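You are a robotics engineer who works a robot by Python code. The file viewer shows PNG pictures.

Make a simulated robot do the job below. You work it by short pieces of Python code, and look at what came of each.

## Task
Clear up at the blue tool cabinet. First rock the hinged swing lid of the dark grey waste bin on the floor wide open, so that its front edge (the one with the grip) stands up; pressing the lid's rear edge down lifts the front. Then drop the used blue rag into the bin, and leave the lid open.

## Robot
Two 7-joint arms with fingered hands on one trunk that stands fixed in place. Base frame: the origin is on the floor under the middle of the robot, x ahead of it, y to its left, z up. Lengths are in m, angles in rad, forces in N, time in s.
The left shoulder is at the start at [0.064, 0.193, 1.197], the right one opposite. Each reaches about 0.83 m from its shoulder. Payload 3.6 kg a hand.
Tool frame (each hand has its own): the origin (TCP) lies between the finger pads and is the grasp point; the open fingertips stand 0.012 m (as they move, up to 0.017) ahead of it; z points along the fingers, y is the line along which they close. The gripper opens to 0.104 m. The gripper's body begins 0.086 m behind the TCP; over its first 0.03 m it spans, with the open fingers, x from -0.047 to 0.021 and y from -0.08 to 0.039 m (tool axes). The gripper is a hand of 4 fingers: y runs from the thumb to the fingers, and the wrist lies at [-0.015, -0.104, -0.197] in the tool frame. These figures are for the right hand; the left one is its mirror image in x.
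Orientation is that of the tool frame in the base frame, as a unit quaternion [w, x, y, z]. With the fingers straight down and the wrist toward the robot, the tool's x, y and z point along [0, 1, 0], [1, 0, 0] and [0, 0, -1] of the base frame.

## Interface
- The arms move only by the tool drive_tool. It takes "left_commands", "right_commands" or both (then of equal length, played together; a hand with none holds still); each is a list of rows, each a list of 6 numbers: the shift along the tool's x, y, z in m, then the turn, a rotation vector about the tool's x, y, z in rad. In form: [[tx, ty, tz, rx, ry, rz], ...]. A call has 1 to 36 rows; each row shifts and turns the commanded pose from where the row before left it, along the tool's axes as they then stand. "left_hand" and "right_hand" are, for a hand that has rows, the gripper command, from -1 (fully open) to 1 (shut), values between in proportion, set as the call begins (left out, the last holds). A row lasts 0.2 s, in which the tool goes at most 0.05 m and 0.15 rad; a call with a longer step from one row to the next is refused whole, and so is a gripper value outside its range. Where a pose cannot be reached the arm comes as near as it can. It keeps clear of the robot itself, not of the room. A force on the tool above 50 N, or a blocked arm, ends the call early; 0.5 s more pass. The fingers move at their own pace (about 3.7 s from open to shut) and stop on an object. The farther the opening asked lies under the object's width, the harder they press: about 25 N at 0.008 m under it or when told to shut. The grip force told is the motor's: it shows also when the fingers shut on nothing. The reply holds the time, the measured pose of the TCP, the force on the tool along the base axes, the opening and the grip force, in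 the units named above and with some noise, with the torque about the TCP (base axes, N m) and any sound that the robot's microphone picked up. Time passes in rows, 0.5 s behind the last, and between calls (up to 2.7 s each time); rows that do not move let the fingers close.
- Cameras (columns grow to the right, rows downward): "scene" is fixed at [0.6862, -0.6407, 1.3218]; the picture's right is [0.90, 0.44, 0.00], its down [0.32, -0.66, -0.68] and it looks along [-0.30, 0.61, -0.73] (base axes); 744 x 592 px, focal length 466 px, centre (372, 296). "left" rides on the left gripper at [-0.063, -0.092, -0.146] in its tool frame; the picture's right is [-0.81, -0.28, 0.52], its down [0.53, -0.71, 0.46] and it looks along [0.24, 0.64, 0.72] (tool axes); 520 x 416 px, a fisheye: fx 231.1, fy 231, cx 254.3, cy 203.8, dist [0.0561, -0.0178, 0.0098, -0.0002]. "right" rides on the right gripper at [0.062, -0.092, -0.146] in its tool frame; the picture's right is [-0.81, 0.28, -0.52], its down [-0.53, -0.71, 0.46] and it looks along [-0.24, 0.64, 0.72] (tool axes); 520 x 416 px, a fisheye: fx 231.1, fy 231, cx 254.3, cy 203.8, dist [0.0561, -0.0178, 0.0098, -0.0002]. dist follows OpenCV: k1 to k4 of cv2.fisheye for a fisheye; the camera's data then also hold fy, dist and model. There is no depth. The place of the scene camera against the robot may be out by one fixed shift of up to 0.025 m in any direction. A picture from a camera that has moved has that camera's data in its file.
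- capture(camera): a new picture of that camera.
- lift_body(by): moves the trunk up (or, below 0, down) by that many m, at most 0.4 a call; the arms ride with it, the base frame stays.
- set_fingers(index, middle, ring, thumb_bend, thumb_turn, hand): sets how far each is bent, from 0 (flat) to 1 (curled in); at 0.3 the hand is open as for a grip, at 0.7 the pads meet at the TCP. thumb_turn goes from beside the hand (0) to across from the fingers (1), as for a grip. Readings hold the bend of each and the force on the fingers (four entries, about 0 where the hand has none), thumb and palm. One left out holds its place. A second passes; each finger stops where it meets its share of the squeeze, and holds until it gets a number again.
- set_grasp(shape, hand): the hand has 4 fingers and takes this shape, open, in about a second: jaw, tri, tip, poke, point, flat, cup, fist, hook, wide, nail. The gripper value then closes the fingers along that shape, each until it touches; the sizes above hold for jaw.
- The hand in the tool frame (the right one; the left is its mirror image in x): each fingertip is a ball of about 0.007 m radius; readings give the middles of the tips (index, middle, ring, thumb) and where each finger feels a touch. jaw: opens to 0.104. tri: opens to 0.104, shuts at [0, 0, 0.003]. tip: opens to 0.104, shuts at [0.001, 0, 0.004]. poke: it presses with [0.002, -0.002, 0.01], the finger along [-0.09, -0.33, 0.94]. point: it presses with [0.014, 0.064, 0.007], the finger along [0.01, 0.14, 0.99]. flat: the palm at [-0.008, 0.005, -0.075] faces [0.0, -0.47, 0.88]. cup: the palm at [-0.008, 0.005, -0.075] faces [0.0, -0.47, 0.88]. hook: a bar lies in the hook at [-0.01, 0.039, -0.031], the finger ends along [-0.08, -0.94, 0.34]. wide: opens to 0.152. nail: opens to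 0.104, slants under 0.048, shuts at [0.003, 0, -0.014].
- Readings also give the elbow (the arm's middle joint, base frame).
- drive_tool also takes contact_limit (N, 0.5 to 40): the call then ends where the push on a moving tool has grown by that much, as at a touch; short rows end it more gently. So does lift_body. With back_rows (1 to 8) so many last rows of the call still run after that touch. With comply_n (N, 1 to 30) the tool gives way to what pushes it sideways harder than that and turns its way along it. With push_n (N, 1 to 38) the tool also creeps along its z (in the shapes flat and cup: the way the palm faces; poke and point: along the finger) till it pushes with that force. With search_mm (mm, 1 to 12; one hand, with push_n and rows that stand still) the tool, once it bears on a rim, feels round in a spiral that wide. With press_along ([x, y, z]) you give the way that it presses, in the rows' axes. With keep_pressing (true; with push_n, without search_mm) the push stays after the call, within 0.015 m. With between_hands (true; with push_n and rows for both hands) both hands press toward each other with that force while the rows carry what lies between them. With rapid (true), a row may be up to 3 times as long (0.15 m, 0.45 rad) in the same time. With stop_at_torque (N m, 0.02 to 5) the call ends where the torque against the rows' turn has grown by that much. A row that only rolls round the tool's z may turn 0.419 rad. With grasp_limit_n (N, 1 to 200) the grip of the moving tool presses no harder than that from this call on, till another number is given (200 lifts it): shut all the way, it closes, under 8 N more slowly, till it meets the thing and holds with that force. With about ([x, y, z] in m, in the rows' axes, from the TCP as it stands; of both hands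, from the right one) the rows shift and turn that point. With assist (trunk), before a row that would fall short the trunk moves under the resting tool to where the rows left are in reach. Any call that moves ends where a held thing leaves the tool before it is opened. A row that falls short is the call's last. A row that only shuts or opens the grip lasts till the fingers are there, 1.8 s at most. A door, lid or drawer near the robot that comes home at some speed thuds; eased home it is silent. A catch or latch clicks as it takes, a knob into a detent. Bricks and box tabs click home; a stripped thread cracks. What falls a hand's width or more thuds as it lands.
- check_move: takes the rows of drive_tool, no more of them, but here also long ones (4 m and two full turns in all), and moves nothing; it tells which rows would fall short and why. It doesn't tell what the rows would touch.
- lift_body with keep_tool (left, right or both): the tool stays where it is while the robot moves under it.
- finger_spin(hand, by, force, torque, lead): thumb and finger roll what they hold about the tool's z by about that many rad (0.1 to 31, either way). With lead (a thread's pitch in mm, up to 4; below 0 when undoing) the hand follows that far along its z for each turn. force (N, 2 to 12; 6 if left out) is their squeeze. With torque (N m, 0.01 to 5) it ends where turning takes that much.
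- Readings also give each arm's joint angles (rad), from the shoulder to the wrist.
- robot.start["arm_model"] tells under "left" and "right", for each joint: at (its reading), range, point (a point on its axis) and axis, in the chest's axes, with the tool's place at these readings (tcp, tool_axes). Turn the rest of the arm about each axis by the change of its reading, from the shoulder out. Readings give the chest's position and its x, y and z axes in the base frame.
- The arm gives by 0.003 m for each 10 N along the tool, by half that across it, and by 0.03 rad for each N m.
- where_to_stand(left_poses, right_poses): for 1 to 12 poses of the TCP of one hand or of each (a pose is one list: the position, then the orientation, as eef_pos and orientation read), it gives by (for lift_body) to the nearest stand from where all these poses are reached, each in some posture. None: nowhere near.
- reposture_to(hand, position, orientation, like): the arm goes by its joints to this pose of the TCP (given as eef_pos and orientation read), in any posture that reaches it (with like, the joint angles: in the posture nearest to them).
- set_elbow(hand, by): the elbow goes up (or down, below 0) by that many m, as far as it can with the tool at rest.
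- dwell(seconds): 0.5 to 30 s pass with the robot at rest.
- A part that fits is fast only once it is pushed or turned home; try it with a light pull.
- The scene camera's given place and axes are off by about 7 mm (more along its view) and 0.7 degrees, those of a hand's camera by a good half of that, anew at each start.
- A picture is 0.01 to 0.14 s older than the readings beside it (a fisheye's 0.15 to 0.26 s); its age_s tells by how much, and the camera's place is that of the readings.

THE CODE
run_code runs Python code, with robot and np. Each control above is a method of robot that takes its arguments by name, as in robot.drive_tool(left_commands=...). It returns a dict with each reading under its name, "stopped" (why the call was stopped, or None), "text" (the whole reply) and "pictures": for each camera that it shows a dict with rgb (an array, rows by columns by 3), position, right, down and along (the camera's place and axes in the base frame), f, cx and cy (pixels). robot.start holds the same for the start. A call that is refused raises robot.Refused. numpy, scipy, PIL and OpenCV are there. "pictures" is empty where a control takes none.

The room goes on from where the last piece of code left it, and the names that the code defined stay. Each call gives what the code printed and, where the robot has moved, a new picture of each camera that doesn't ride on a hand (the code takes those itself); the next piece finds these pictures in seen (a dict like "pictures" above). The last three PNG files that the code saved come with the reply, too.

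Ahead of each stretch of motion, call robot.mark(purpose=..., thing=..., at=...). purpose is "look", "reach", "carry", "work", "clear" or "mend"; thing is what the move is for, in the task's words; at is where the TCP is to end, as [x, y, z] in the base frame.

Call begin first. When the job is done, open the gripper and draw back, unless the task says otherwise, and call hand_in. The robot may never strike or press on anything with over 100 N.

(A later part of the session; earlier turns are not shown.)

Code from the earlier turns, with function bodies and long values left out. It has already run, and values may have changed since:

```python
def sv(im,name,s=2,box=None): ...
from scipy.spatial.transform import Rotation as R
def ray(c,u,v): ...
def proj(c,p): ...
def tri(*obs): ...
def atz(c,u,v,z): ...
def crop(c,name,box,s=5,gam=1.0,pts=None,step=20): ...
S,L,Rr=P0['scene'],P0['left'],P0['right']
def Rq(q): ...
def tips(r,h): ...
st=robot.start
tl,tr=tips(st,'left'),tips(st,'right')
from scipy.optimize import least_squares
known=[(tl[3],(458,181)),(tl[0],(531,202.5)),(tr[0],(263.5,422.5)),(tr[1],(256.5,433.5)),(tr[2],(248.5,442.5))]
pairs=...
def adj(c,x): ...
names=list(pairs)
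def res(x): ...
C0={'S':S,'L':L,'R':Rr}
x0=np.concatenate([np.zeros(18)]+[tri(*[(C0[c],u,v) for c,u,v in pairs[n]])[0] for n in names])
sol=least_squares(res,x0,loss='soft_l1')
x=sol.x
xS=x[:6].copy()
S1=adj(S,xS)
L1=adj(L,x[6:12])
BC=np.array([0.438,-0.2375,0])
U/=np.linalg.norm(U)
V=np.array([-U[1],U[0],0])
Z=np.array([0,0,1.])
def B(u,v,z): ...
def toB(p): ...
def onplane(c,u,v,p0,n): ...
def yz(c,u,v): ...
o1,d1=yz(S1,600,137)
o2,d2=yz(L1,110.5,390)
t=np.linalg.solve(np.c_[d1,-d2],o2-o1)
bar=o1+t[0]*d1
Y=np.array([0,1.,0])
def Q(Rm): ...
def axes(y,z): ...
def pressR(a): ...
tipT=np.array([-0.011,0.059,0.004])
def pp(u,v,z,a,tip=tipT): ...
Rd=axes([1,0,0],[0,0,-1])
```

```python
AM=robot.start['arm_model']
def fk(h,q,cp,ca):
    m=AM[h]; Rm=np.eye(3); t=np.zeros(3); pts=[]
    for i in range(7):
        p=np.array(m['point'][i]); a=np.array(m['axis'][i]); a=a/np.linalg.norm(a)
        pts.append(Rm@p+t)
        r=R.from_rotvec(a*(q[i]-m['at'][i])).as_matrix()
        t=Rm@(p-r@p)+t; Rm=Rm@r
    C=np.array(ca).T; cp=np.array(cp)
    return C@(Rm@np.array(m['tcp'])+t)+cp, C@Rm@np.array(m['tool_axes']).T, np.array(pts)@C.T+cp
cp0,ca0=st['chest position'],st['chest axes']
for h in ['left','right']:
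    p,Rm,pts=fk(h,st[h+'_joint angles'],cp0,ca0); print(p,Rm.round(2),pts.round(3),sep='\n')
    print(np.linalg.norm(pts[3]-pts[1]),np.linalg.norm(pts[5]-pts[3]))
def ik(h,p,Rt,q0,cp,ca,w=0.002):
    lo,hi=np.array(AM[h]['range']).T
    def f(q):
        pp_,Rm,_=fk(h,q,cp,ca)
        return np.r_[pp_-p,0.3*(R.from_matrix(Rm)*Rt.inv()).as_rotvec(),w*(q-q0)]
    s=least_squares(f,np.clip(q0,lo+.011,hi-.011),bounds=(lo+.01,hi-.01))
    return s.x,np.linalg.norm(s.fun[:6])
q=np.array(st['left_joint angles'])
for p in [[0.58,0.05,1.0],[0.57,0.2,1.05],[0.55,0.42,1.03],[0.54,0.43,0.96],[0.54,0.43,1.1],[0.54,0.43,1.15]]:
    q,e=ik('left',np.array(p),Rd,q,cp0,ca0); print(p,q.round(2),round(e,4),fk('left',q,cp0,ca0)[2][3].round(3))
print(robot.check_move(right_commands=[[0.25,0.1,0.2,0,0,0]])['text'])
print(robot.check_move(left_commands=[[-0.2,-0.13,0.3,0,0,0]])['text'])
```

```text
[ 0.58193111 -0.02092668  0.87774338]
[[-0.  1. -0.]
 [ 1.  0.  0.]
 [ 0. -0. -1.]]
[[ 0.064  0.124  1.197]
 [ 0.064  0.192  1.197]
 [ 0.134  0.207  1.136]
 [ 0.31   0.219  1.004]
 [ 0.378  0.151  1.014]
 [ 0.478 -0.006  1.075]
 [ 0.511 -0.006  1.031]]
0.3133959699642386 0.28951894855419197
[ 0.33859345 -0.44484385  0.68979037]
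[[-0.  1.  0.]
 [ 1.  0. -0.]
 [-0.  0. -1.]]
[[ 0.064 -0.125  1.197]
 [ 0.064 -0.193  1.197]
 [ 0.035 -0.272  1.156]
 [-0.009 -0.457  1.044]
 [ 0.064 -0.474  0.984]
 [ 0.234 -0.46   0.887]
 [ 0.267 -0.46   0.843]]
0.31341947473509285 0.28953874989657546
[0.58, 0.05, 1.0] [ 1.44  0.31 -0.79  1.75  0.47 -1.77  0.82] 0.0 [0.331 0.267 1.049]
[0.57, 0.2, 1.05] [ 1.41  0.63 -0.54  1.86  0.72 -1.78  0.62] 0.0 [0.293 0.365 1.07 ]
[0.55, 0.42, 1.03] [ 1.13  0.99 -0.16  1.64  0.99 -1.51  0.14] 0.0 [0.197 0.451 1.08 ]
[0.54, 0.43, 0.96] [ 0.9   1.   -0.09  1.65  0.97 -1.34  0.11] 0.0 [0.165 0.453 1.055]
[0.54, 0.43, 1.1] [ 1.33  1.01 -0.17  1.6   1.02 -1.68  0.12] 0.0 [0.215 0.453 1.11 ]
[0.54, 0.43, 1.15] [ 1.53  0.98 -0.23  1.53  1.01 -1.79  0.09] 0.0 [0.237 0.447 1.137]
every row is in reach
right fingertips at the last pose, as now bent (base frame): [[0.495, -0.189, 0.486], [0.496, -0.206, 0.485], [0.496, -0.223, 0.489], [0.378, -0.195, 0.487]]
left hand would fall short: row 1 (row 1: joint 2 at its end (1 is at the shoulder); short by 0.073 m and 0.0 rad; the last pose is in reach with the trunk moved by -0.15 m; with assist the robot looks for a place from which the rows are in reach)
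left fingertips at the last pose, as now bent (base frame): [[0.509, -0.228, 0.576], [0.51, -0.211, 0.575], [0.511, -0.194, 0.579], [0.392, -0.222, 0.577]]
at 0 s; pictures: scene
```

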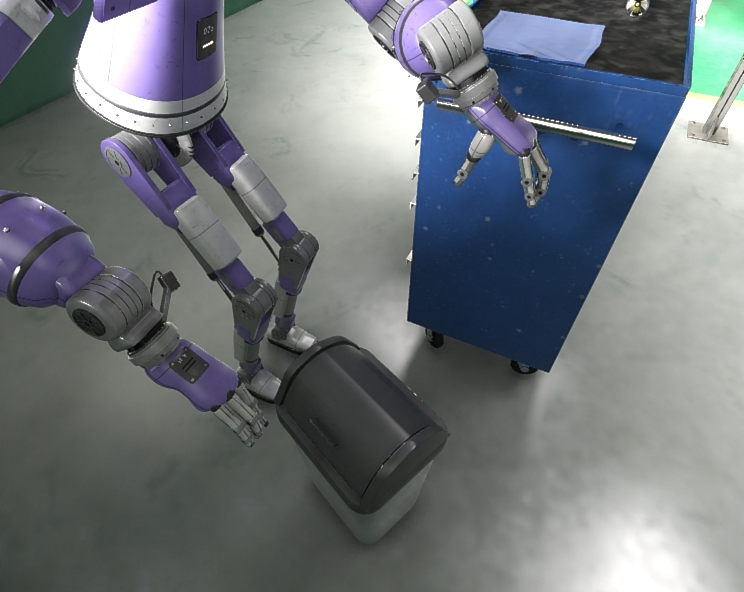

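```python
import re,time
cur=dict(st)
def pose(h,r=None):
    r=r or cur; return np.array(r[h+'_eef_pos']),Rq(r[h+'_orientation'])
def rel(p0,R0,p1,R1): return list(R0.inv().apply(p1-p0))+list((R0.inv()*R1).as_rotvec())
def chk(h,p,Rt):
    t=robot.check_move(**{h+'_commands':[rel(*pose(h),np.array(p),Rt)]})['text']; return t.split('\n')[0]
t0=time.time()
for u in [0,-0.06]:
  for (v,z,a) in [(0.075,0.45,30),(0.05,0.40,45),(0,0.38,60)]:
    P_=pp(u,v,z,a); print(u,v,z,a,chk('right',P_[:3],pressR(a)))
for v in [0.07,-0.08]:
  for z in [0.5,0.6]:
    for yy in [U,(U-V),-V]:
        print(v,z,yy.round(1),chk('left',B(-0.02,v,z),axes(yy,-Z))[:260])
print(time.time()-t0)
```

```text
0 0.075 0.45 30 right hand would fall short: row 1 (row 1: the arm is stretched; short by 0.03 m and 0.122 rad; the last pose is in reach with the trunk moved by -0.1 m; with assist the robot looks for a place from which the rows are in reach)
0 0.05 0.4 45 right hand would fall short: row 1 (row 1: the arm is stretched; short by 0.075 m and 0.297 rad; the last pose is in reach with the trunk moved by -0.15 m; with assist the robot looks for a place from which the rows are in reach)
0 0 0.38 60 right hand would fall short: row 1 (row 1: the arm is stretched; short by 0.092 m and 0.419 rad; the last pose is in reach with the trunk moved by -0.2 m; with assist the robot looks for a place from which the rows are in reach)
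-0.06 0.075 0.45 30 every row is in reach
-0.06 0.05 0.4 45 right hand would fall short: row 1 (row 1: the arm is stretched; short by 0.047 m and 0.192 rad; the last pose is in reach with the trunk moved by -0.1 m; with assist the robot looks for a place from which the rows are in reach)
-0.06 0 0.38 60 right hand would fall short: row 1 (row 1: the arm is stretched; short by 0.069 m and 0.314 rad; the last pose is in reach with the trunk moved by -0.15 m; with assist the robot looks for a place from which the rows are in reach)
0.07 0.5 [ 0.9 -0.4  0. ] left hand would fall short: row 1 (row 1: joint 2 at its end (1 is at the shoulder); short by 0.079 m and 0.07 rad; the last pose is in reach with the trunk moved by -0.15 m; with assist the robot looks for a place from which the rows are in reach)
0.07 0.5 [ 0.5 -1.3  0. ] left hand would fall short: row 1 (row 1: the arm is stretched; short by 0.091 m and 0.244 rad; the last pose is in reach with the trunk moved by -0.15 m; with assist the robot looks for a place from which the rows are in reach)
0.07 0.5 [-0.4 -0.9 -0. ] left hand would fall short: row 1 (row 1: the arm is stretched; short by 0.132 m and 0.611 rad; the last pose is in reach with the trunk moved by -0.25 m; with assist the robot looks for a place from which the rows are in reach)
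0.07 0.6 [ 0.9 -0.4  0. ] every row is in reach
0.07 0.6 [ 0.5 -1.3  0. ] every row is in reach
0.07 0.6 [-0.4 -0.9 -0. ] left hand would fall short: row 1 (row 1: the arm is stretched; short by 0.052 m and 0.297 rad; the last pose is in reach with the trunk moved by -0.15 m; with assist the robot looks for a place from which the rows are in reach)
-0.08 0.5 [ 0.9 -0.4  0. ] left hand would fall short: row 1 (row 1: joint 2 at its end (1 is at the shoulder); short by 0.169 m and 0.122 rad; no clear posture reaches the last pose from here; with assist the robot looks for a place from which the rows are in reach)
-0.08 0.5 [ 0.5 -1.3  0. ] left hand would fall short: row 1 (row 1: joint 2 at its end (1 is at the shoulder); short by 0.149 m and 0.332 rad; the last pose is in reach with the trunk moved by -0.25 m; with assist the robot looks for a place from which the rows are in reach)
-0.08 0.5 [-0.4 -0.9 -0. ] left hand would fall short: row 1 (row 1: joint 2 at its end (1 is at the shoulder); short by 0.177 m and 0.681 rad; the last pose is in reach with the trunk moved by -0.3 m; with assist the robot looks for a place from which the rows are in reach)
-0.08 0.6 [ 0.9 -0.4  0. ] left hand would fall short: row 1 (row 1: joint 2 at its end (1 is at the shoulder); short by 0.092 m and 0.07 rad; no clear posture reaches the last pose from here; with assist the robot looks for a place from which the rows are in reach)
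-0.08 0.6 [ 0.5 -1.3  0. ] left hand would fall short: row 1 (row 1: joint 2 at its end (1 is at the shoulder); short by 0.062 m and 0.157 rad; the last pose is in reach with the trunk moved by -0.15 m; with assist the robot looks for a place from which the rows are in reach)
-0.08 0.6 [-0.4 -0.9 -0. ] left hand would fall short: row 1 (row 1: joint 2 at its end (1 is at the shoulder); short by 0.1 m and 0.436 rad; the last pose is in reach with the trunk moved by -0.25 m; with assist the robot looks for a place from which the rows are in reach)
13.445207118988037
at 0 s; pictures: scene
```

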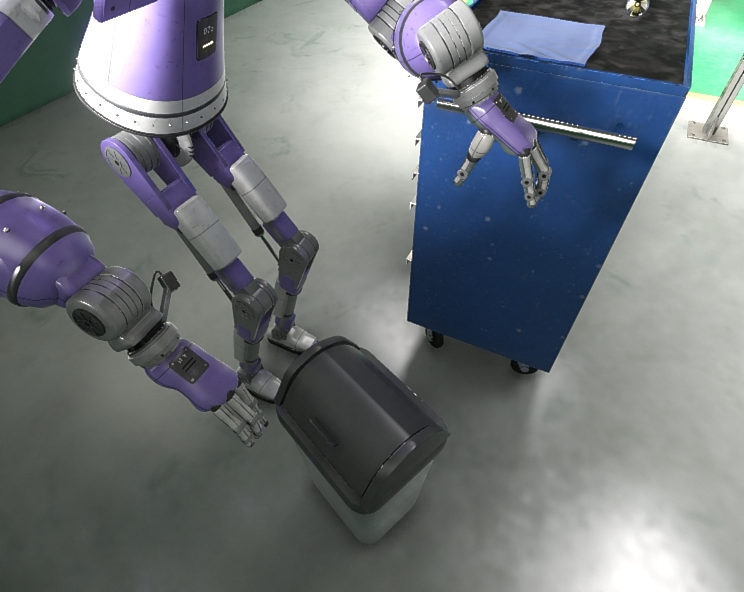

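```python
from scipy.spatial.transform import Slerp
from scipy.special import comb
def bez(pts,s):
    pts=np.array(pts,float); n=len(pts)-1
    return sum(comb(n,i)*((1-s)**(n-i)*s**i)[:,None]*pts[i] for i in range(n+1))
def plan(h,ctrl,R1=None,step=0.035,rstep=0.12,p0=None,R0=None,ease=True,rspan=(0,1)):
    if p0 is None: p0,R0=pose(h)
    if R1 is None: R1=R0
    s=np.linspace(0,1,400); c=bez([p0]+list(ctrl),s); l=np.r_[0,np.cumsum(np.linalg.norm(np.diff(c,axis=0),axis=1))]
    ang=(R0.inv()*R1).magnitude()/(rspan[1]-rspan[0])
    n=max(1,int(np.ceil(max(l[-1]/step,ang/rstep))))
    w=np.ones(n)
    if ease and n>=2: w=np.r_[1/3,2/3,np.ones(n-2),2/3,1/3]
    f=np.cumsum(w)/w.sum(); f=np.clip(f,0,1)
    ps=np.c_[[np.interp(f*l[-1],l,c[:,k]) for k in range(3)]].T
    Rs=Slerp([0,1],R.concatenate([R0,R1]))(np.clip((f-rspan[0])/(rspan[1]-rspan[0]),0,1))
    return [(p0,R0)]+[(ps[i],Rs[i]) for i in range(len(f))]
def rows(pl): return [[float(x) for x in rel(*pl[i],*pl[i+1])] for i in range(len(pl)-1)]
def upd(r,hs=('left','right'),full=False):
    cur.update({k:v for k,v in r.items() if k!='pictures'})
    if full: print(r['text']); return r
    print('t',r.get('t'),'stopped',r['stopped'])
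    for h in hs:
        print(h,*[f"{k}={r.get(h+'_'+k)}" for k in ['eef_pos','orientation','force','torque','finger_gap','gripper_force','finger forces','joint angles','elbow']],sep='\n  ')
    for k in r:
        if k not in st: print(k,r[k])
    return r
def sim(h,pl,q=None,cp=None,ca=None,every=2):
    q=np.array(cur[h+'_joint angles']) if q is None else q
    cp=cur['chest position'] if cp is None else cp; ca=cur['chest axes'] if ca is None else ca
    for i,(p,r) in enumerate(pl):
        q,e=ik(h,p,r,q,cp,ca); pts=fk(h,q,cp,ca)[2]
        if i%every==0 or i==len(pl)-1: print(i,p.round(3),q.round(2),round(e,3),'elb',pts[3].round(2),'wr',pts[5].round(2))
    return q
pl=plan('left',[[0.555,0.0,1.02],[0.54,0.15,1.06]],Rd)
sim('left',pl)
print(robot.check_move(left_commands=rows(pl))['text'])
robot.mark(purpose='reach',thing='used blue rag',at=[0.535,0.436,0.965])
r=upd(robot.drive_tool(left_commands=rows(pl)),full=True)
c=robot.capture(camera='left')['pictures']['left']; L2=c; sv(c['rgb'],'l.png',2)
```

```text
0 [ 0.581 -0.022  0.879] [ 1.3   0.16 -0.96  1.53  0.26 -1.52  0.93] 0.0 elb [0.31 0.22 1.  ] wr [ 0.48 -0.01  1.08]
2 [ 0.575 -0.015  0.912] [ 1.33  0.18 -0.93  1.61  0.3  -1.61  0.92] 0.0 elb [0.32 0.23 1.01] wr [0.47 0.   1.11]
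4 [0.563 0.013 0.971] [ 1.39  0.24 -0.85  1.76  0.39 -1.77  0.89] 0.0 elb [0.33 0.25 1.03] wr [0.46 0.03 1.17]
6 [0.552 0.059 1.019] [ 1.43  0.34 -0.75  1.88  0.5  -1.87  0.85] 0.0 elb [0.33 0.28 1.05] wr [0.45 0.07 1.22]
8 [0.543 0.118 1.05 ] [ 1.44  0.46 -0.63  1.96  0.61 -1.92  0.78] 0.0 elb [0.32 0.32 1.06] wr [0.44 0.13 1.25]
10 [0.54 0.15 1.06] [ 1.43  0.53 -0.57  1.99  0.67 -1.92  0.73] 0.0 elb [0.31 0.34 1.06] wr [0.44 0.16 1.26]
every row is in reach
left fingertips at the last pose, as now bent (base frame): [[0.598, 0.144, 1.057], [0.599, 0.161, 1.056], [0.6, 0.178, 1.06], [0.481, 0.15, 1.058]]
t: 2.4
left_eef_pos: [0.54, 0.1486, 1.0596]
left_orientation: [0.0, 0.707, 0.707, 0.0]
left_force: [0.3, -0.5, -1.1]
left_torque: [-0.02, 0.01, -0.03]
left_finger_gap: 0.1039
left_gripper_force: 0.1
left_shape: jaw
left_bend: [0.3, 0.3, 0.3, 0.3, 0.97]
left_finger forces: [0.0, 0.0, 0.1, 0.0, 0.1, 0.1]
left_fingertips: [[-0.0067, 0.0583, 0.0026], [0.0106, 0.059, 0.004], [0.0284, 0.0607, -0.0002], [-0.001, -0.0595, 0.0022]]
left_joint angles: [1.541, 0.651, -0.74, 1.983, 0.799, -1.815, 0.857]
left_elbow: [0.3043, 0.3641, 1.0969]
right_eef_pos: [0.3364, -0.4447, 0.6896]
right_orientation: [-0.001, 0.707, 0.707, 0.0]
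right_force: [-0.7, 0.5, -0.9]
right_torque: [-0.03, -0.03, 0.01]
right_finger_gap: 0.1037
right_gripper_force: 0.1
right_shape: jaw
right_bend: [0.3, 0.3, 0.3, 0.3, 0.97]
right_finger forces: [0.0, 0.1, 0.0, 0.1, 0.0, 0.0]
right_fingertips: [[0.0066, 0.0583, 0.0031], [-0.0117, 0.0587, 0.0035], [-0.0286, 0.0591, -0.0006], [-0.0003, -0.0587, 0.0019]]
right_joint angles: [-0.178, 1.002, 0.049, 1.689, 0.831, -0.41, 0.185]
right_elbow: [-0.0062, -0.4575, 1.0428]
left joints allow a turn about the tool's z of: [3.316, -2.443]
trunk travel left (down, up): [-0.429, 0.107]
chest position: [0.0464, -0.001, 1.2052]
chest axes: [[0.9012, -0.0001, -0.4334], [0.0, 1.0, -0.0002], [0.4334, 0.0002, 0.9012]]
at 2 s; pictures: scene, l.png
```

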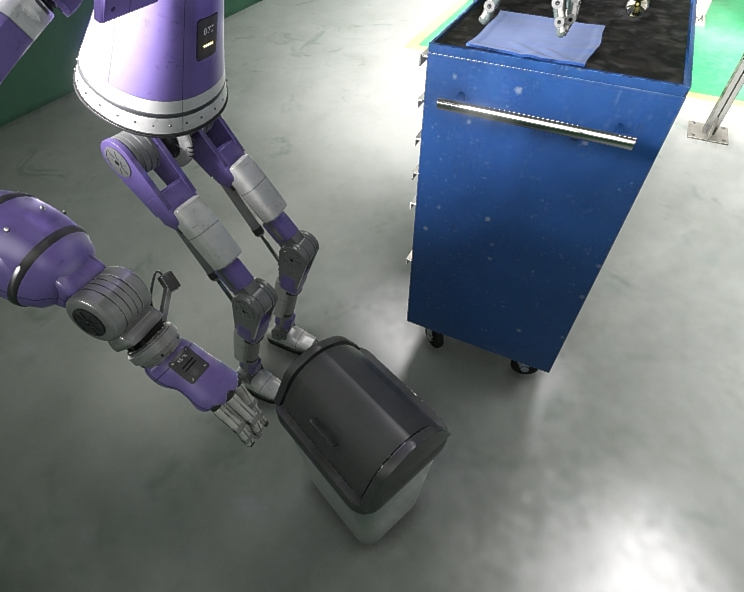

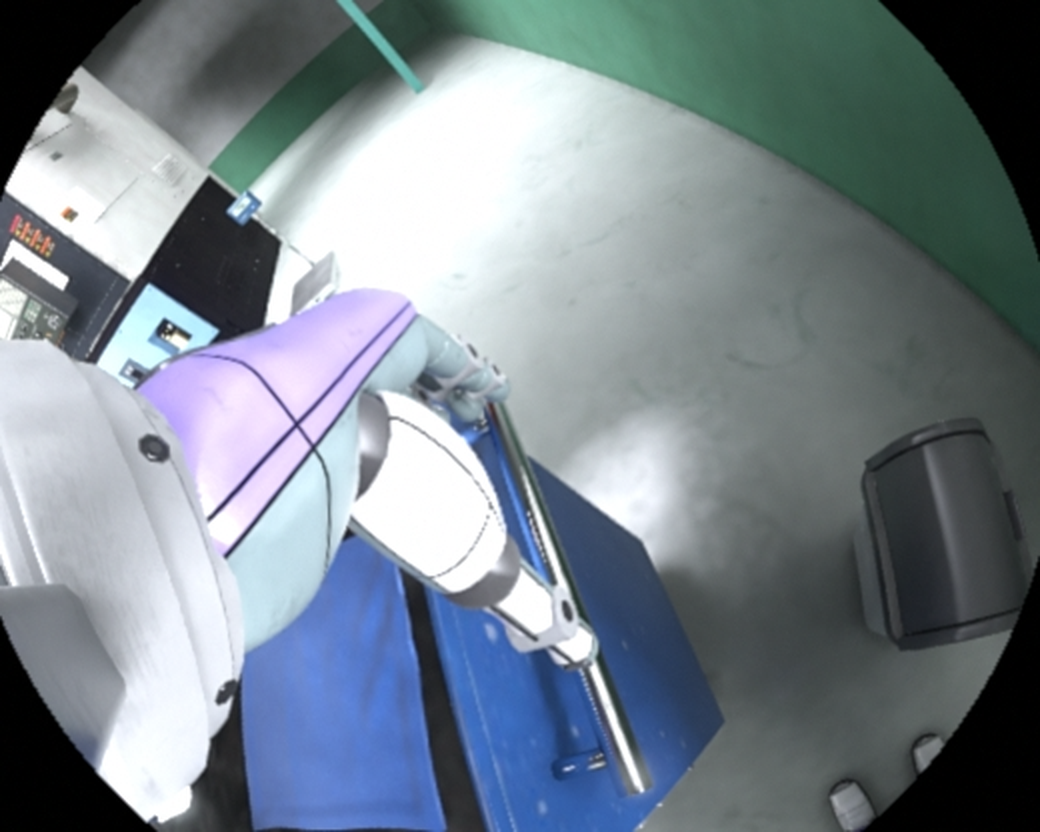

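```python
S2=adj(seen['scene'],xS)
crop(S2,'a.png',(420,0,640,110),5,0.8,step=10)
print(tri((S2,466,44),(L2,222,414)),tri((S2,499.5,10),(L2,127,414)))
print(tri((S2,437,103),(L2,319,395)))
for z in (0.955,0.96): print([atz(L2,*uv,z).round(3) for uv in [(222,414),(127,414),(200,286)]])
```

```text
(array([0.4133, 0.3046, 0.9614]), [array([-0.8,  0.1]), array([-0.7, -0.9])]) (array([0.4193, 0.5267, 0.9625]), [array([-0.1,  0.1]), array([-0.1, -0.1])])
(array([0.3977, 0.2083, 0.8818]), [array([-0.4, -0. ]), array([-0.4, -0.5])])
[array([0.411, 0.31 , 0.955]), array([0.418, 0.54 , 0.955]), array([0.594, 0.299, 0.955])]
[array([0.412, 0.305, 0.96 ]), array([0.419, 0.531, 0.96 ]), array([0.591, 0.295, 0.96 ])]
at 2 s; pictures: a.png
```

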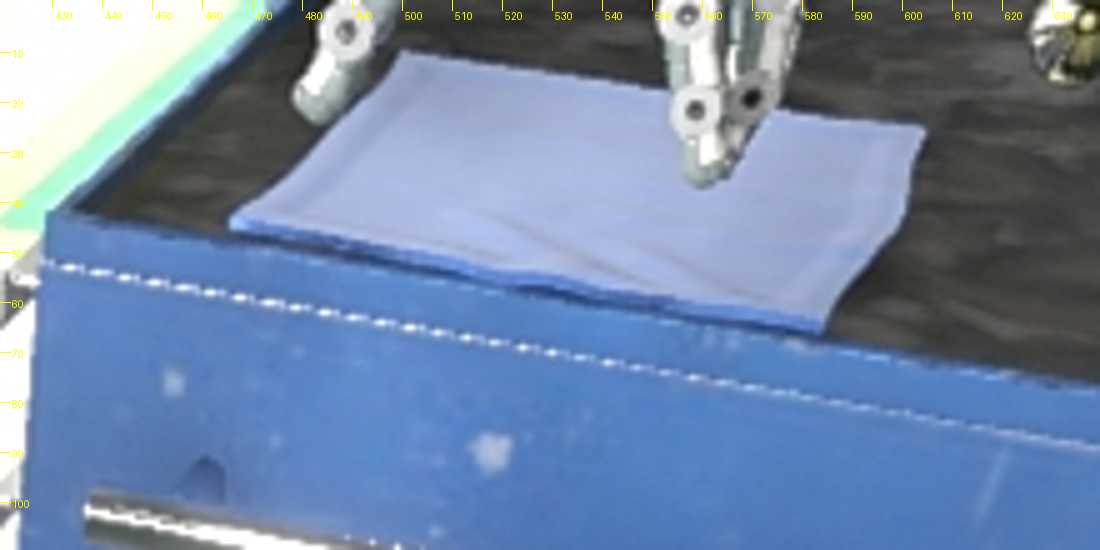

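```python
robot.mark(purpose='reach',thing='used blue rag',at=[0.528,0.411,0.969])
pl=plan('left',[[0.533,0.30,1.07],[0.528,0.411,1.06],[0.528,0.411,0.982]],Rd)
print(robot.check_move(left_commands=rows(pl))['text'])
r=upd(robot.drive_tool(left_commands=rows(pl)),('left',))
if not r['stopped']:
    r=upd(robot.drive_tool(left_commands=[[0]*6]*6,push_n=4),full=True)
c=robot.capture(camera='left')['pictures']['left']; sv(c['rgb'],'l.png',2)
```

```text
every row is in reach
left fingertips at the last pose, as now bent (base frame): [[0.586, 0.406, 0.979], [0.587, 0.423, 0.978], [0.588, 0.44, 0.982], [0.469, 0.412, 0.98]]
t 5.0 stopped None
left
  eef_pos=[0.529, 0.412, 0.9816]
  orientation=[0.0, 0.707, 0.707, 0.0]
  force=[-0.7, -0.1, 0.4]
  torque=[0.01, 0.03, 0.0]
  finger_gap=0.1039
  gripper_force=0.1
  finger forces=[0.0, 0.0, 0.0, 0.0, 0.1, 0.0]
  joint angles=[1.021, 1.243, -0.403, 1.747, 1.133, -1.189, 0.318]
  elbow=[0.1478, 0.4831, 1.1157]
left joints allow a turn about the tool's z of [1.745, -2.967]
t: 6.5
left_eef_pos: [0.5299, 0.4132, 0.974]
left_orientation: [0.001, 0.707, 0.707, 0.001]
left_force: [-0.1, 0.7, 3.0]
left_mean force: [0.28, 0.14, 0.21]
left_torque: [0.01, -0.14, -0.04]
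left_finger_gap: 0.1036
left_gripper_force: 0.1
left_shape: jaw
left_bend: [0.3, 0.3, 0.3, 0.3, 0.97]
left_finger forces: [0.0, 0.1, 0.1, 0.0, 0.0, 0.0]
left_fingertips: [[-0.0067, 0.0583, 0.0026], [0.0106, 0.059, 0.004], [0.0284, 0.0607, -0.0002], [-0.001, -0.0595, 0.0022]]
left_joint angles: [0.998, 1.241, -0.405, 1.745, 1.124, -1.164, 0.321]
left_elbow: [0.1458, 0.4808, 1.1159]
right_eef_pos: [0.3363, -0.4449, 0.6896]
right_orientation: [-0.001, 0.707, 0.707, 0.0]
right_force: [0.1, 0.6, -0.2]
right_mean force: [0.12, 0.13, 0.07]
right_torque: [-0.03, -0.02, 0.0]
right_finger_gap: 0.1037
right_gripper_force: 0.1
right_shape: jaw
right_bend: [0.3, 0.3, 0.3, 0.3, 0.97]
right_finger forces: [0.0, 0.0, 0.1, 0.0, 0.0, 0.0]
right_fingertips: [[0.0066, 0.0583, 0.0031], [-0.0117, 0.0587, 0.0035], [-0.0286, 0.0591, -0.0006], [-0.0003, -0.0587, 0.0019]]
right_joint angles: [-0.175, 1.0, 0.042, 1.684, 0.831, -0.408, 0.183]
right_elbow: [-0.0126, -0.4569, 1.0457]
left joints allow a turn about the tool's z of: [1.92, -2.967]
trunk travel left (down, up): [-0.429, 0.107]
chest position: [0.0457, -0.0005, 1.2069]
chest axes: [[0.9024, 0.0, -0.431], [0.0, 1.0, 0.0001], [0.431, -0.0001, 0.9024]]
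at 6 s; pictures: scene, l.png
```

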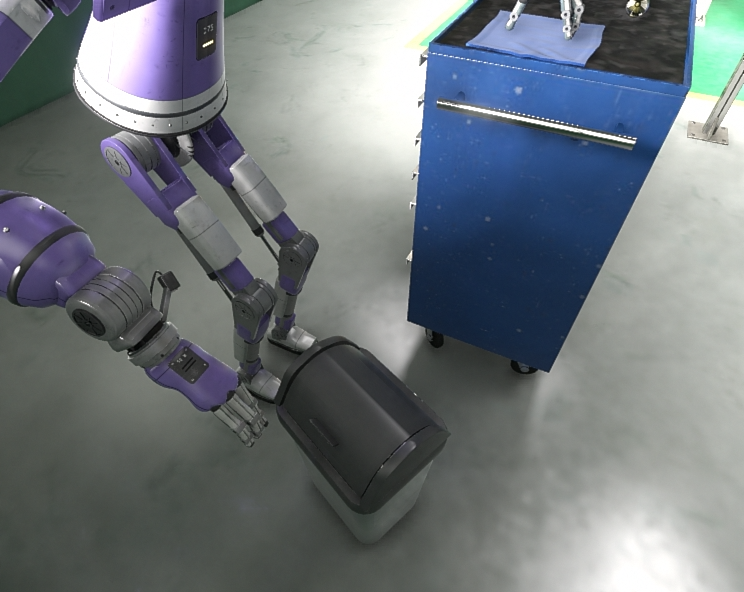

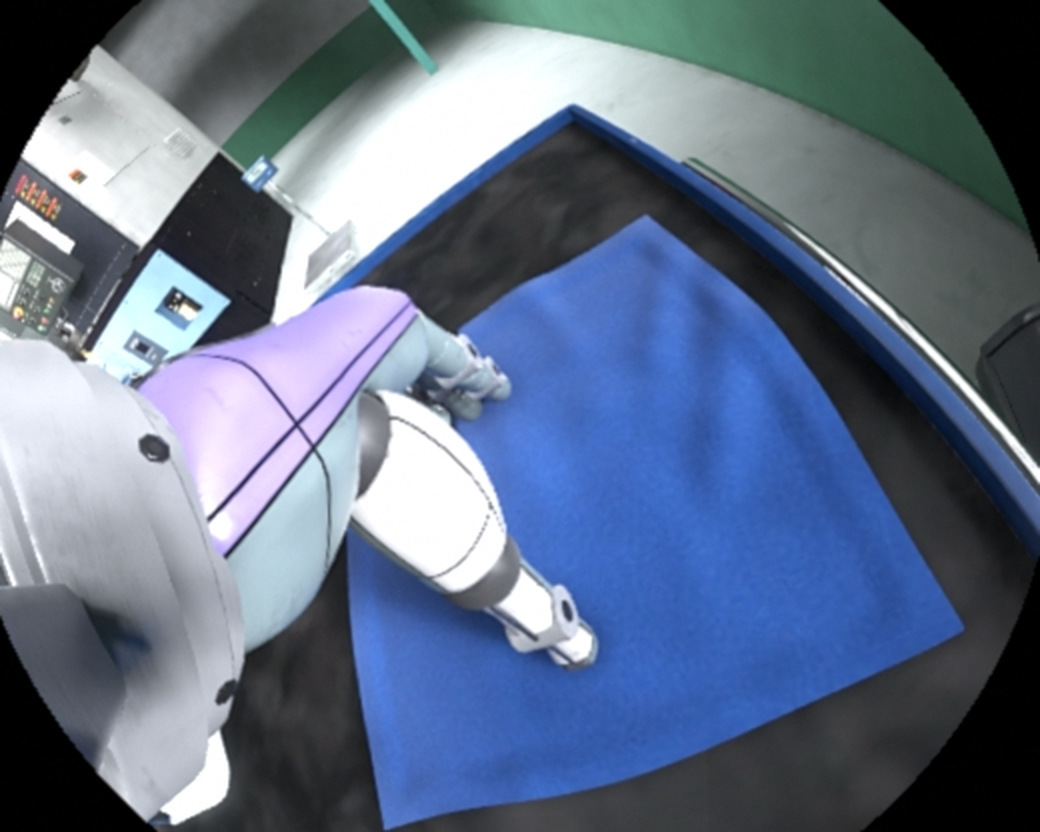

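```python
r=upd(robot.drive_tool(left_commands=[[0,0,0.002,-0.012,0,0]]+[[0]*6]*18,push_n=6,left_hand=1),('left',))
print(r['left_fingertips'],r['left_bend'])
c=robot.capture(camera='left')['pictures']['left']; sv(c['rgb'],'l.png',2)
```

```text
t 11.0 stopped None
left
  eef_pos=[0.5284, 0.411, 0.9756]
  orientation=[0.004, 0.707, 0.707, 0.008]
  force=[1.1, -0.8, 5.3]
  torque=[0.04, 0.03, -0.03]
  finger_gap=0.0037
  gripper_force=24.8
  finger forces=[0.0, 0.0, 0.0, 0.0, 0.1, 0.0]
  joint angles=[0.984, 1.251, -0.4, 1.758, 1.117, -1.145, 0.332]
  elbow=[0.1441, 0.4869, 1.118]
left_mean force [0.05, -0.13, 6.24]
right_mean force [-0.05, 0.05, 0.01]
left joints allow a turn about the tool's z of [1.92, -2.967]
[[-0.0058, 0.0029, 0.0042], [0.0112, 0.0027, 0.0037], [0.0269, 0.0004, 0.0009], [0.0007, -0.0201, 0.002]] [0.7, 0.71, 0.71, 0.62, 1.0]
at 11 s; pictures: scene, l.png
```

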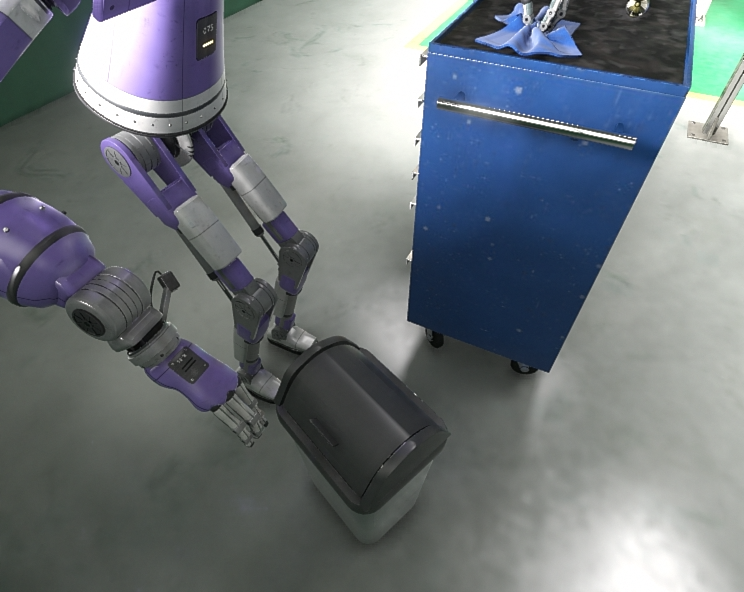

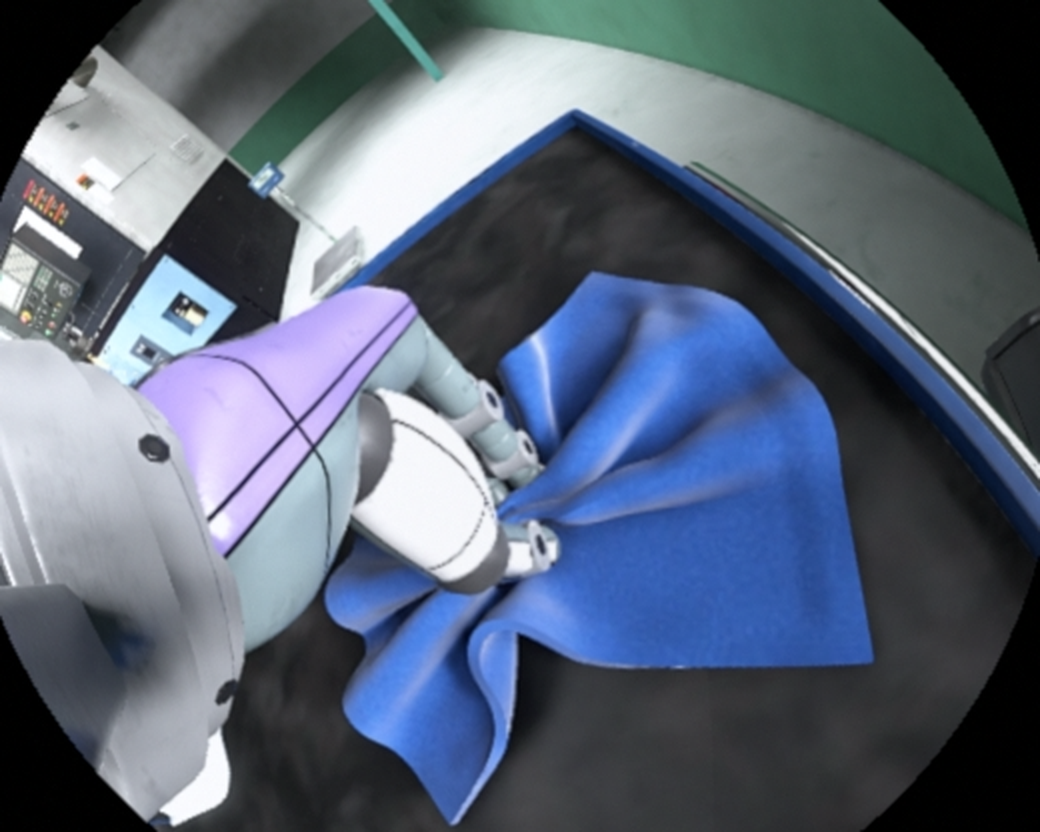

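```python
def yawR(deg,tilt=0): # fingers down, yawed; tilt>0 swings the fingers toward tool +y
    return R.from_euler('z',deg,degrees=True)*Rd*R.from_euler('x',-tilt,degrees=True)
robot.mark(purpose='carry',thing='used blue rag',at=[0.535,0.37,1.13])
pl=plan('left',[[0.528,0.411,1.09],[0.535,0.37,1.13]],yawR(-10),step=0.025,rspan=(0.4,1))
print(robot.check_move(left_commands=rows(pl))['text'])
r=upd(robot.drive_tool(left_commands=rows(pl)),('left',))
print(r['left_fingertips'],r['left_bend'])
c=robot.capture(camera='left')['pictures']['left']; sv(c['rgb'],'l.png',2)
pl=plan('left',[[0.56,0.20,1.17],[0.58,0.02,1.12],[0.58,0.0,0.95]],yawR(-60,10))
sim('left',pl)
print(robot.check_move(left_commands=rows(pl))['text'])
```

```text
every row is in reach
left fingertips at the last pose, as now bent (base frame): [[0.538, 0.365, 1.121], [0.541, 0.381, 1.121], [0.54, 0.398, 1.124], [0.519, 0.375, 1.122]]
t 13.4 stopped None
left
  eef_pos=[0.5365, 0.3725, 1.1251]
  orientation=[0.002, 0.766, 0.643, -0.003]
  force=[1.1, -0.6, 0.5]
  torque=[-0.01, -0.02, 0.02]
  finger_gap=0.0
  gripper_force=24.9
  finger forces=[0.0, 0.0, 0.0, 0.0, 0.0, 0.0]
  joint angles=[1.504, 1.073, -0.422, 1.667, 1.23, -1.627, 0.157]
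  elbow=[0.2165, 0.4623, 1.143]
left joints allow a turn about the tool's z of [1.396, -2.618]
[[-0.0071, 0.003, 0.0046], [0.013, 0.001, 0.0055], [0.0269, 0.0004, 0.0009], [-0.0001, -0.0158, 0.0046]] [0.69, 0.71, 0.72, 0.65, 1.0]
0 [0.536 0.372 1.125] [ 1.5   1.07 -0.42  1.66  1.23 -1.63  0.15] 0.0 elb [0.22 0.46 1.14] wr [0.44 0.41 1.32]
2 [0.541 0.34  1.132] [ 1.54  1.02 -0.44  1.69  1.23 -1.65  0.17] 0.0 elb [0.23 0.45 1.14] wr [0.44 0.38 1.33]
4 [0.55  0.273 1.14 ] [ 1.6   0.9  -0.49  1.73  1.23 -1.66  0.19] 0.0 elb [0.26 0.43 1.14] wr [0.45 0.33 1.33]
6 [0.558 0.206 1.138] [ 1.63  0.78 -0.54  1.75  1.21 -1.64  0.2 ] 0.0 elb [0.29 0.4  1.13] wr [0.46 0.28 1.33]
8 [0.566 0.141 1.123] [ 1.62  0.66 -0.6   1.75  1.18 -1.58  0.18] 0.0 elb [0.31 0.37 1.12] wr [0.48 0.23 1.31]
10 [0.572 0.081 1.092] [ 1.58  0.55 -0.66  1.73  1.14 -1.49  0.12] 0.0 elb [0.32 0.34 1.1 ] wr [0.49 0.18 1.28]
12 [0.577 0.034 1.044] [ 1.51  0.47 -0.72  1.68  1.11 -1.37  0.01] 0.0 elb [0.33 0.32 1.08] wr [0.51 0.14 1.23]
14 [0.58  0.006 0.983] [ 1.41  0.42 -0.77  1.6   1.11 -1.23 -0.17] 0.0 elb [0.32 0.3  1.05] wr [0.52 0.13 1.16]
16 [0.58 0.   0.95] [ 1.36  0.41 -0.78  1.54  1.14 -1.17 -0.29] 0.0 elb [0.31 0.3  1.03] wr [0.52 0.13 1.13]
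every row is in reach
left fingertips at the last pose, as now bent (base frame): [[0.574, -0.007, 0.946], [0.591, 0.005, 0.945], [0.602, 0.013, 0.949], [0.571, 0.013, 0.943]]
at 14 s; pictures: scene, l.png
```

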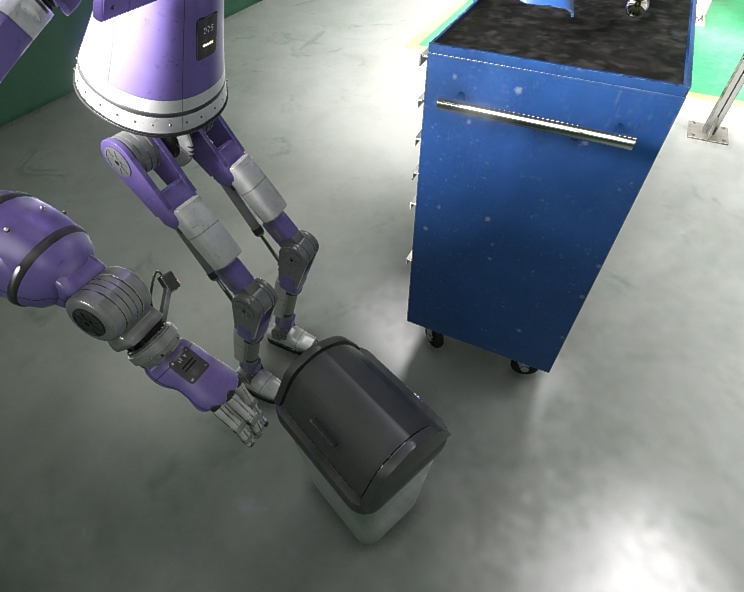

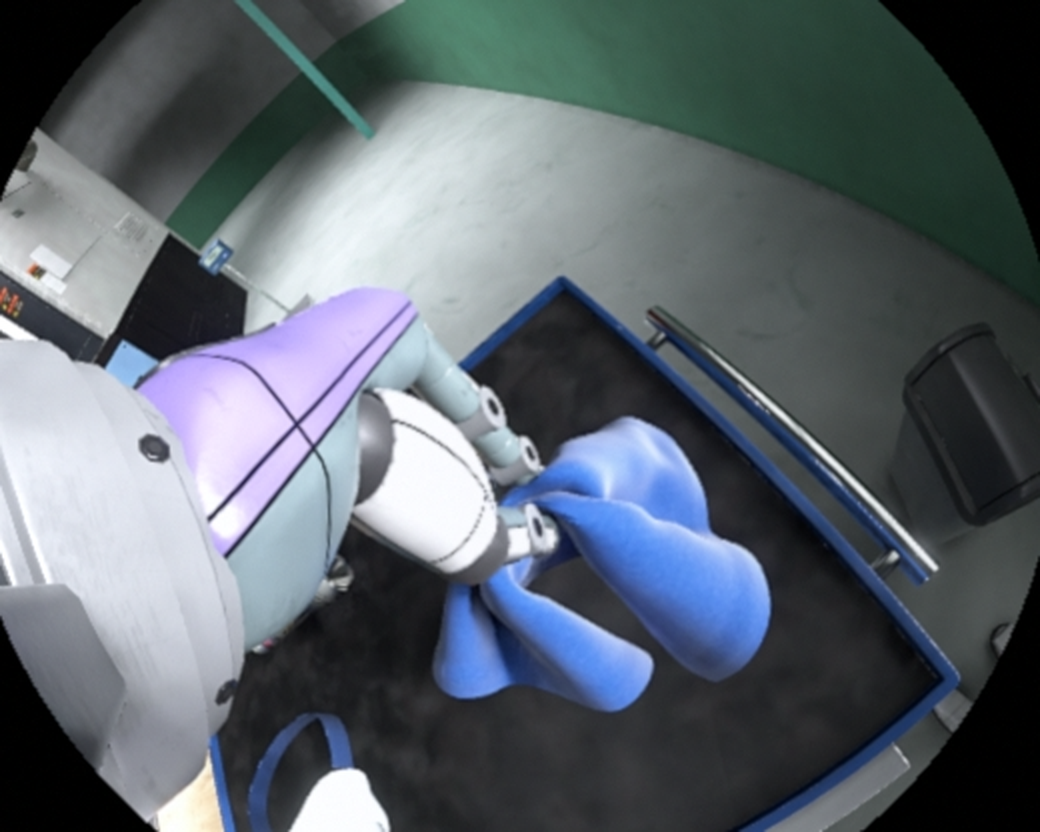

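```python
WR=np.array([-0.015,-0.104,-0.197])
def need(x,z):
    w=np.array([x,-0.3,z]); t=chk('right',w-Rd.apply(WR),Rd)
    if t.startswith('every'): return 0
    m=re.search(r'trunk moved by (-?[\d.]+)',t); return -float(m.group(1)) if m else 9
for lev in [0.0,0.1,0.2]:
    out=[]
    for x in [0.1,0.3,0.5]:
        zc=1.197-lev-np.sqrt(0.59**2-(x-0.064)**2); lo,hi=zc-0.16,zc+0.16
        for i in range(6):
            m=(lo+hi)/2
            if need(x,m)<=lev+1e-3: hi=m
            else: lo=m
        out.append((x,(lo+hi)/2))
    out=np.array(out)
    s=least_squares(lambda c:np.hypot(out[:,0]-c[0],out[:,1]-c[1])-0.593,[0.06,1.2-lev]); print(lev,out.round(3).tolist(),s.x.round(3),s.fun.round(3))
```

```text
0.0 [[0.1, 0.606], [0.3, 0.654], [0.5, 0.792]] [0.067 1.198] [ 0.001 -0.001  0.   ]
0.1 [[0.1, 0.551], [0.3, 0.594], [0.5, 0.742]] [0.063 1.141] [-0.002  0.003 -0.001]
0.2 [[0.1, 0.451], [0.3, 0.489], [0.5, 0.622]] [0.083 1.042] [-0.001  0.002 -0.001]
at 15 s; pictures: scene
```

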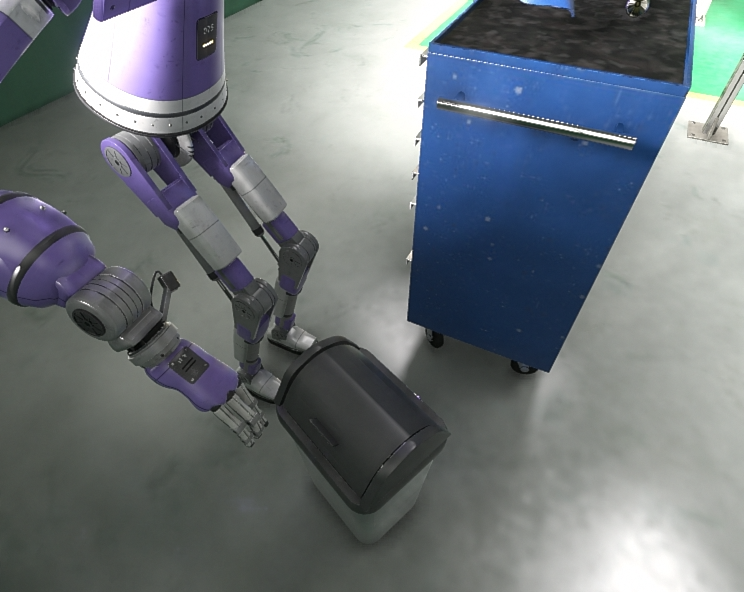

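```python
def pad(a,b):
    n=max(len(a),len(b)); return a+[[0.]*6]*(n-len(a)), b+[[0.]*6]*(n-len(b))
plL=plan('left',[[0.53,0.17,1.17],[0.47,0.04,1.10],[0.44,0.05,0.82]],yawR(-20,8),step=0.036)
qL=sim('left',plL)
P_=pp(-0.03,0.066,0.735,40)
plR=plan('right',[P_[:3]],pressR(40),step=0.03,rstep=0.095)
qR=sim('right',plR)
a,b=pad(rows(plL),rows(plR)); print(len(plL),len(plR))
print(robot.check_move(left_commands=a,right_commands=b)['text'])
cpl=np.array(cp0)+[0.005,0,-0.22]
seq=[(0.066,0.515,40),(0.066,0.44,42),(0.05,0.39,52),(0.005,0.36,62)]
sim('right',[(np.array(pp(-0.03,v,z,a_)[:3]),pressR(a_)) for v,z,a_ in seq],qR,cpl,ca0,1)
for yw,tl_ in [(-22,10),(-112,20)]:
    print(yw); sim('left',plan('left',[B(-0.02,0.06,0.62),B(-0.02,0.06,0.46)],yawR(yw,tl_),p0=np.array([0.44,0.05,0.60]),R0=yawR(-20,8)),qL,cpl,ca0,2)
```

```text
0 [0.536 0.372 1.125] [ 1.5   1.07 -0.42  1.66  1.23 -1.63  0.15] 0.0 elb [0.22 0.46 1.14] wr [0.44 0.41 1.32]
2 [0.535 0.338 1.132] [ 1.53  1.03 -0.44  1.74  1.21 -1.66  0.24] 0.0 elb [0.23 0.45 1.14] wr [0.43 0.37 1.33]
4 [0.528 0.269 1.138] [ 1.57  0.94 -0.49  1.88  1.16 -1.72  0.41] 0.0 elb [0.25 0.44 1.14] wr [0.42 0.31 1.33]
6 [0.516 0.201 1.129] [ 1.59  0.83 -0.56  2.01  1.1  -1.76  0.58] 0.0 elb [0.28 0.41 1.13] wr [0.41 0.24 1.32]
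8 [0.5   0.14  1.101] [ 1.55  0.73 -0.64  2.14  0.99 -1.77  0.73] 0.0 elb [0.29 0.39 1.11] wr [0.39 0.18 1.29]
10 [0.482 0.095 1.052] [ 1.46  0.67 -0.75  2.24  0.84 -1.74  0.84] 0.0 elb [0.29 0.37 1.08] wr [0.37 0.14 1.24]
12 [0.466 0.067 0.99 ] [ 1.32  0.65 -0.87  2.3   0.64 -1.65  0.89] 0.0 elb [0.28 0.36 1.04] wr [0.35 0.12 1.18]
14 [0.454 0.054 0.923] [ 1.17  0.66 -0.98  2.29  0.43 -1.5   0.91] 0.0 elb [0.25 0.37 1.01] wr [0.34 0.11 1.11]
16 [0.444 0.049 0.855] [ 1.02  0.69 -1.07  2.22  0.24 -1.31  0.92] 0.0 elb [0.22 0.37 0.99] wr [0.33 0.11 1.04]
18 [0.44 0.05 0.82] [ 0.96  0.69 -1.11  2.16  0.16 -1.21  0.93] 0.0 elb [0.2  0.37 0.98] wr [0.32 0.11 1.  ]
0 [ 0.336 -0.445  0.69 ] [-0.18  1.    0.04  1.68  0.83 -0.41  0.18] 0.0 elb [-0.01 -0.46  1.05] wr [ 0.23 -0.46  0.89]
2 [ 0.341 -0.428  0.695] [-0.14  1.03  0.    1.73  0.81 -0.49  0.17] 0.0 elb [-0.   -0.46  1.05] wr [ 0.25 -0.45  0.9 ]
4 [ 0.351 -0.396  0.707] [-0.01  1.07 -0.11  1.81  0.79 -0.65  0.13] 0.0 elb [ 0.02 -0.47  1.05] wr [ 0.28 -0.41  0.92]
6 [ 0.361 -0.363  0.718] [ 0.17  1.07 -0.24  1.87  0.8  -0.84  0.05] 0.0 elb [ 0.05 -0.46  1.04] wr [ 0.31 -0.38  0.93]
8 [ 0.37  -0.331  0.73 ] [ 0.37  1.01 -0.37  1.9   0.79 -1.06 -0.05] 0.0 elb [ 0.08 -0.45  1.02] wr [ 0.34 -0.34  0.95]
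10 [ 0.38  -0.298  0.741] [ 0.55  0.93 -0.49  1.91  0.79 -1.26 -0.15] 0.0 elb [ 0.11 -0.43  1.  ] wr [ 0.36 -0.3   0.96]
12 [ 0.39  -0.265  0.753] [ 0.72  0.83 -0.61  1.88  0.78 -1.45 -0.24] 0.0 elb [ 0.15 -0.41  0.99] wr [ 0.39 -0.26  0.98]
14 [ 0.399 -0.233  0.764] [ 0.86  0.71 -0.72  1.83  0.77 -1.62 -0.32] 0.0 elb [ 0.18 -0.38  0.98] wr [ 0.42 -0.21  0.99]
16 [ 0.407 -0.206  0.774] [ 0.97  0.61 -0.8   1.77  0.77 -1.73 -0.39] 0.0 elb [ 0.21 -0.36  0.98] wr [ 0.44 -0.17  0.99]
17 [ 0.409 -0.2    0.776] [ 0.99  0.59 -0.82  1.75  0.77 -1.75 -0.41] 0.0 elb [ 0.22 -0.35  0.98] wr [ 0.44 -0.16  0.99]
19 18
every row is in reach
left fingertips at the last pose, as now bent (base frame): [[0.439, 0.042, 0.817], [0.444, 0.061, 0.815], [0.447, 0.075, 0.819], [0.424, 0.055, 0.814]]
right fingertips at the last pose, as now bent (base frame): [[0.42, -0.158, 0.736], [0.436, -0.165, 0.735], [0.452, -0.169, 0.738], [0.391, -0.243, 0.812]]
0 [ 0.409 -0.2    0.556] [ 0.98  0.6  -0.81  1.78  0.77 -1.76 -0.39] 0.0 elb [ 0.22 -0.35  0.75] wr [ 0.44 -0.16  0.77]
1 [ 0.41  -0.199  0.482] [ 0.94  0.53 -0.89  1.56  0.67 -1.59 -0.45] 0.0 elb [ 0.22 -0.33  0.74] wr [ 0.44 -0.15  0.7 ]
2 [ 0.407 -0.206  0.439] [ 0.98  0.4  -1.    1.29  0.56 -1.58 -0.46] 0.0 elb [ 0.23 -0.29  0.73] wr [ 0.46 -0.13  0.64]
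3 [ 0.393 -0.24   0.414] [ 1.    0.35 -1.07  1.09  0.49 -1.58 -0.47] 0.0 elb [ 0.24 -0.28  0.73] wr [ 0.45 -0.13  0.6 ]
-22
0 [0.44 0.05 0.6 ] [ 0.95  0.7  -1.11  2.18  0.15 -1.22  0.94] 0.0 elb [0.2  0.37 0.76] wr [0.32 0.11 0.78]
2 [0.44  0.016 0.602] [ 0.97  0.59 -1.14  2.14  0.11 -1.28  0.94] 0.0 elb [0.22 0.34 0.75] wr [0.32 0.08 0.78]
4 [ 0.441 -0.052  0.598] [ 1.    0.37 -1.2   2.01  0.02 -1.35  0.96] 0.0 elb [0.24 0.28 0.73] wr [0.32 0.01 0.78]
6 [ 0.442 -0.116  0.576] [ 1.01  0.18 -1.26  1.81 -0.07 -1.32  0.99] 0.0 elb [0.24 0.22 0.72] wr [ 0.32 -0.05  0.75]
8 [ 0.442 -0.161  0.526] [ 0.98  0.05 -1.32  1.54 -0.16 -1.18  1.06] 0.0 elb [0.23 0.18 0.71] wr [ 0.32 -0.1   0.7 ]
10 [ 0.442 -0.174  0.471] [ 0.94 -0.02 -1.35  1.31 -0.25 -1.    1.14] 0.0 elb [0.22 0.16 0.71] wr [ 0.32 -0.11  0.65]
11 [ 0.442 -0.174  0.46 ] [ 0.94 -0.03 -1.36  1.26 -0.27 -0.97  1.16] 0.0 elb [0.22 0.15 0.7 ] wr [ 0.32 -0.11  0.64]
-112
0 [0.44 0.05 0.6 ] [ 0.95  0.7  -1.11  2.18  0.15 -1.22  0.94] 0.0 elb [0.2  0.37 0.76] wr [0.32 0.11 0.78]
2 [0.44  0.028 0.602] [ 0.99  0.68 -1.13  2.15  0.21 -1.14  0.86] 0.0 elb [0.21 0.37 0.76] wr [0.33 0.1  0.78]
4 [ 0.441 -0.016  0.602] [ 1.08  0.63 -1.2   2.07  0.35 -0.98  0.69] 0.0 elb [0.24 0.35 0.77] wr [0.35 0.09 0.78]
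6 [ 0.441 -0.059  0.597] [ 1.18  0.57 -1.29  1.94  0.54 -0.8   0.47] 0.0 elb [0.26 0.34 0.77] wr [0.37 0.07 0.77]
8 [ 0.442 -0.101  0.584] [ 1.3   0.47 -1.42  1.75  0.82 -0.61  0.18] 0.0 elb [0.29 0.31 0.79] wr [0.4  0.04 0.75]
10 [ 0.442 -0.138  0.56 ] [ 1.36  0.34 -1.51  1.5   1.32 -0.49 -0.4 ] 0.0 elb [0.31 0.27 0.79] wr [0.43 0.02 0.72]
12 [ 0.442 -0.162  0.524] [ 1.25  0.16 -1.35  1.16  1.71 -0.69 -1.11] 0.0 elb [0.3  0.22 0.76] wr [ 0.47 -0.    0.68]
14 [ 0.442 -0.173  0.482] [ 1.24 -0.11 -1.21  0.58  1.9  -0.99 -1.7 ] 0.0 elb [0.3  0.13 0.77] wr [ 0.5  -0.02  0.63]
16 [ 0.442 -0.174  0.46 ] [ 1.29 -0.28 -1.16  0.19  1.95 -1.12 -2.  ] 0.014 elb [0.3  0.08 0.79] wr [ 0.5  -0.02  0.62]
at 15 s; pictures: scene
```

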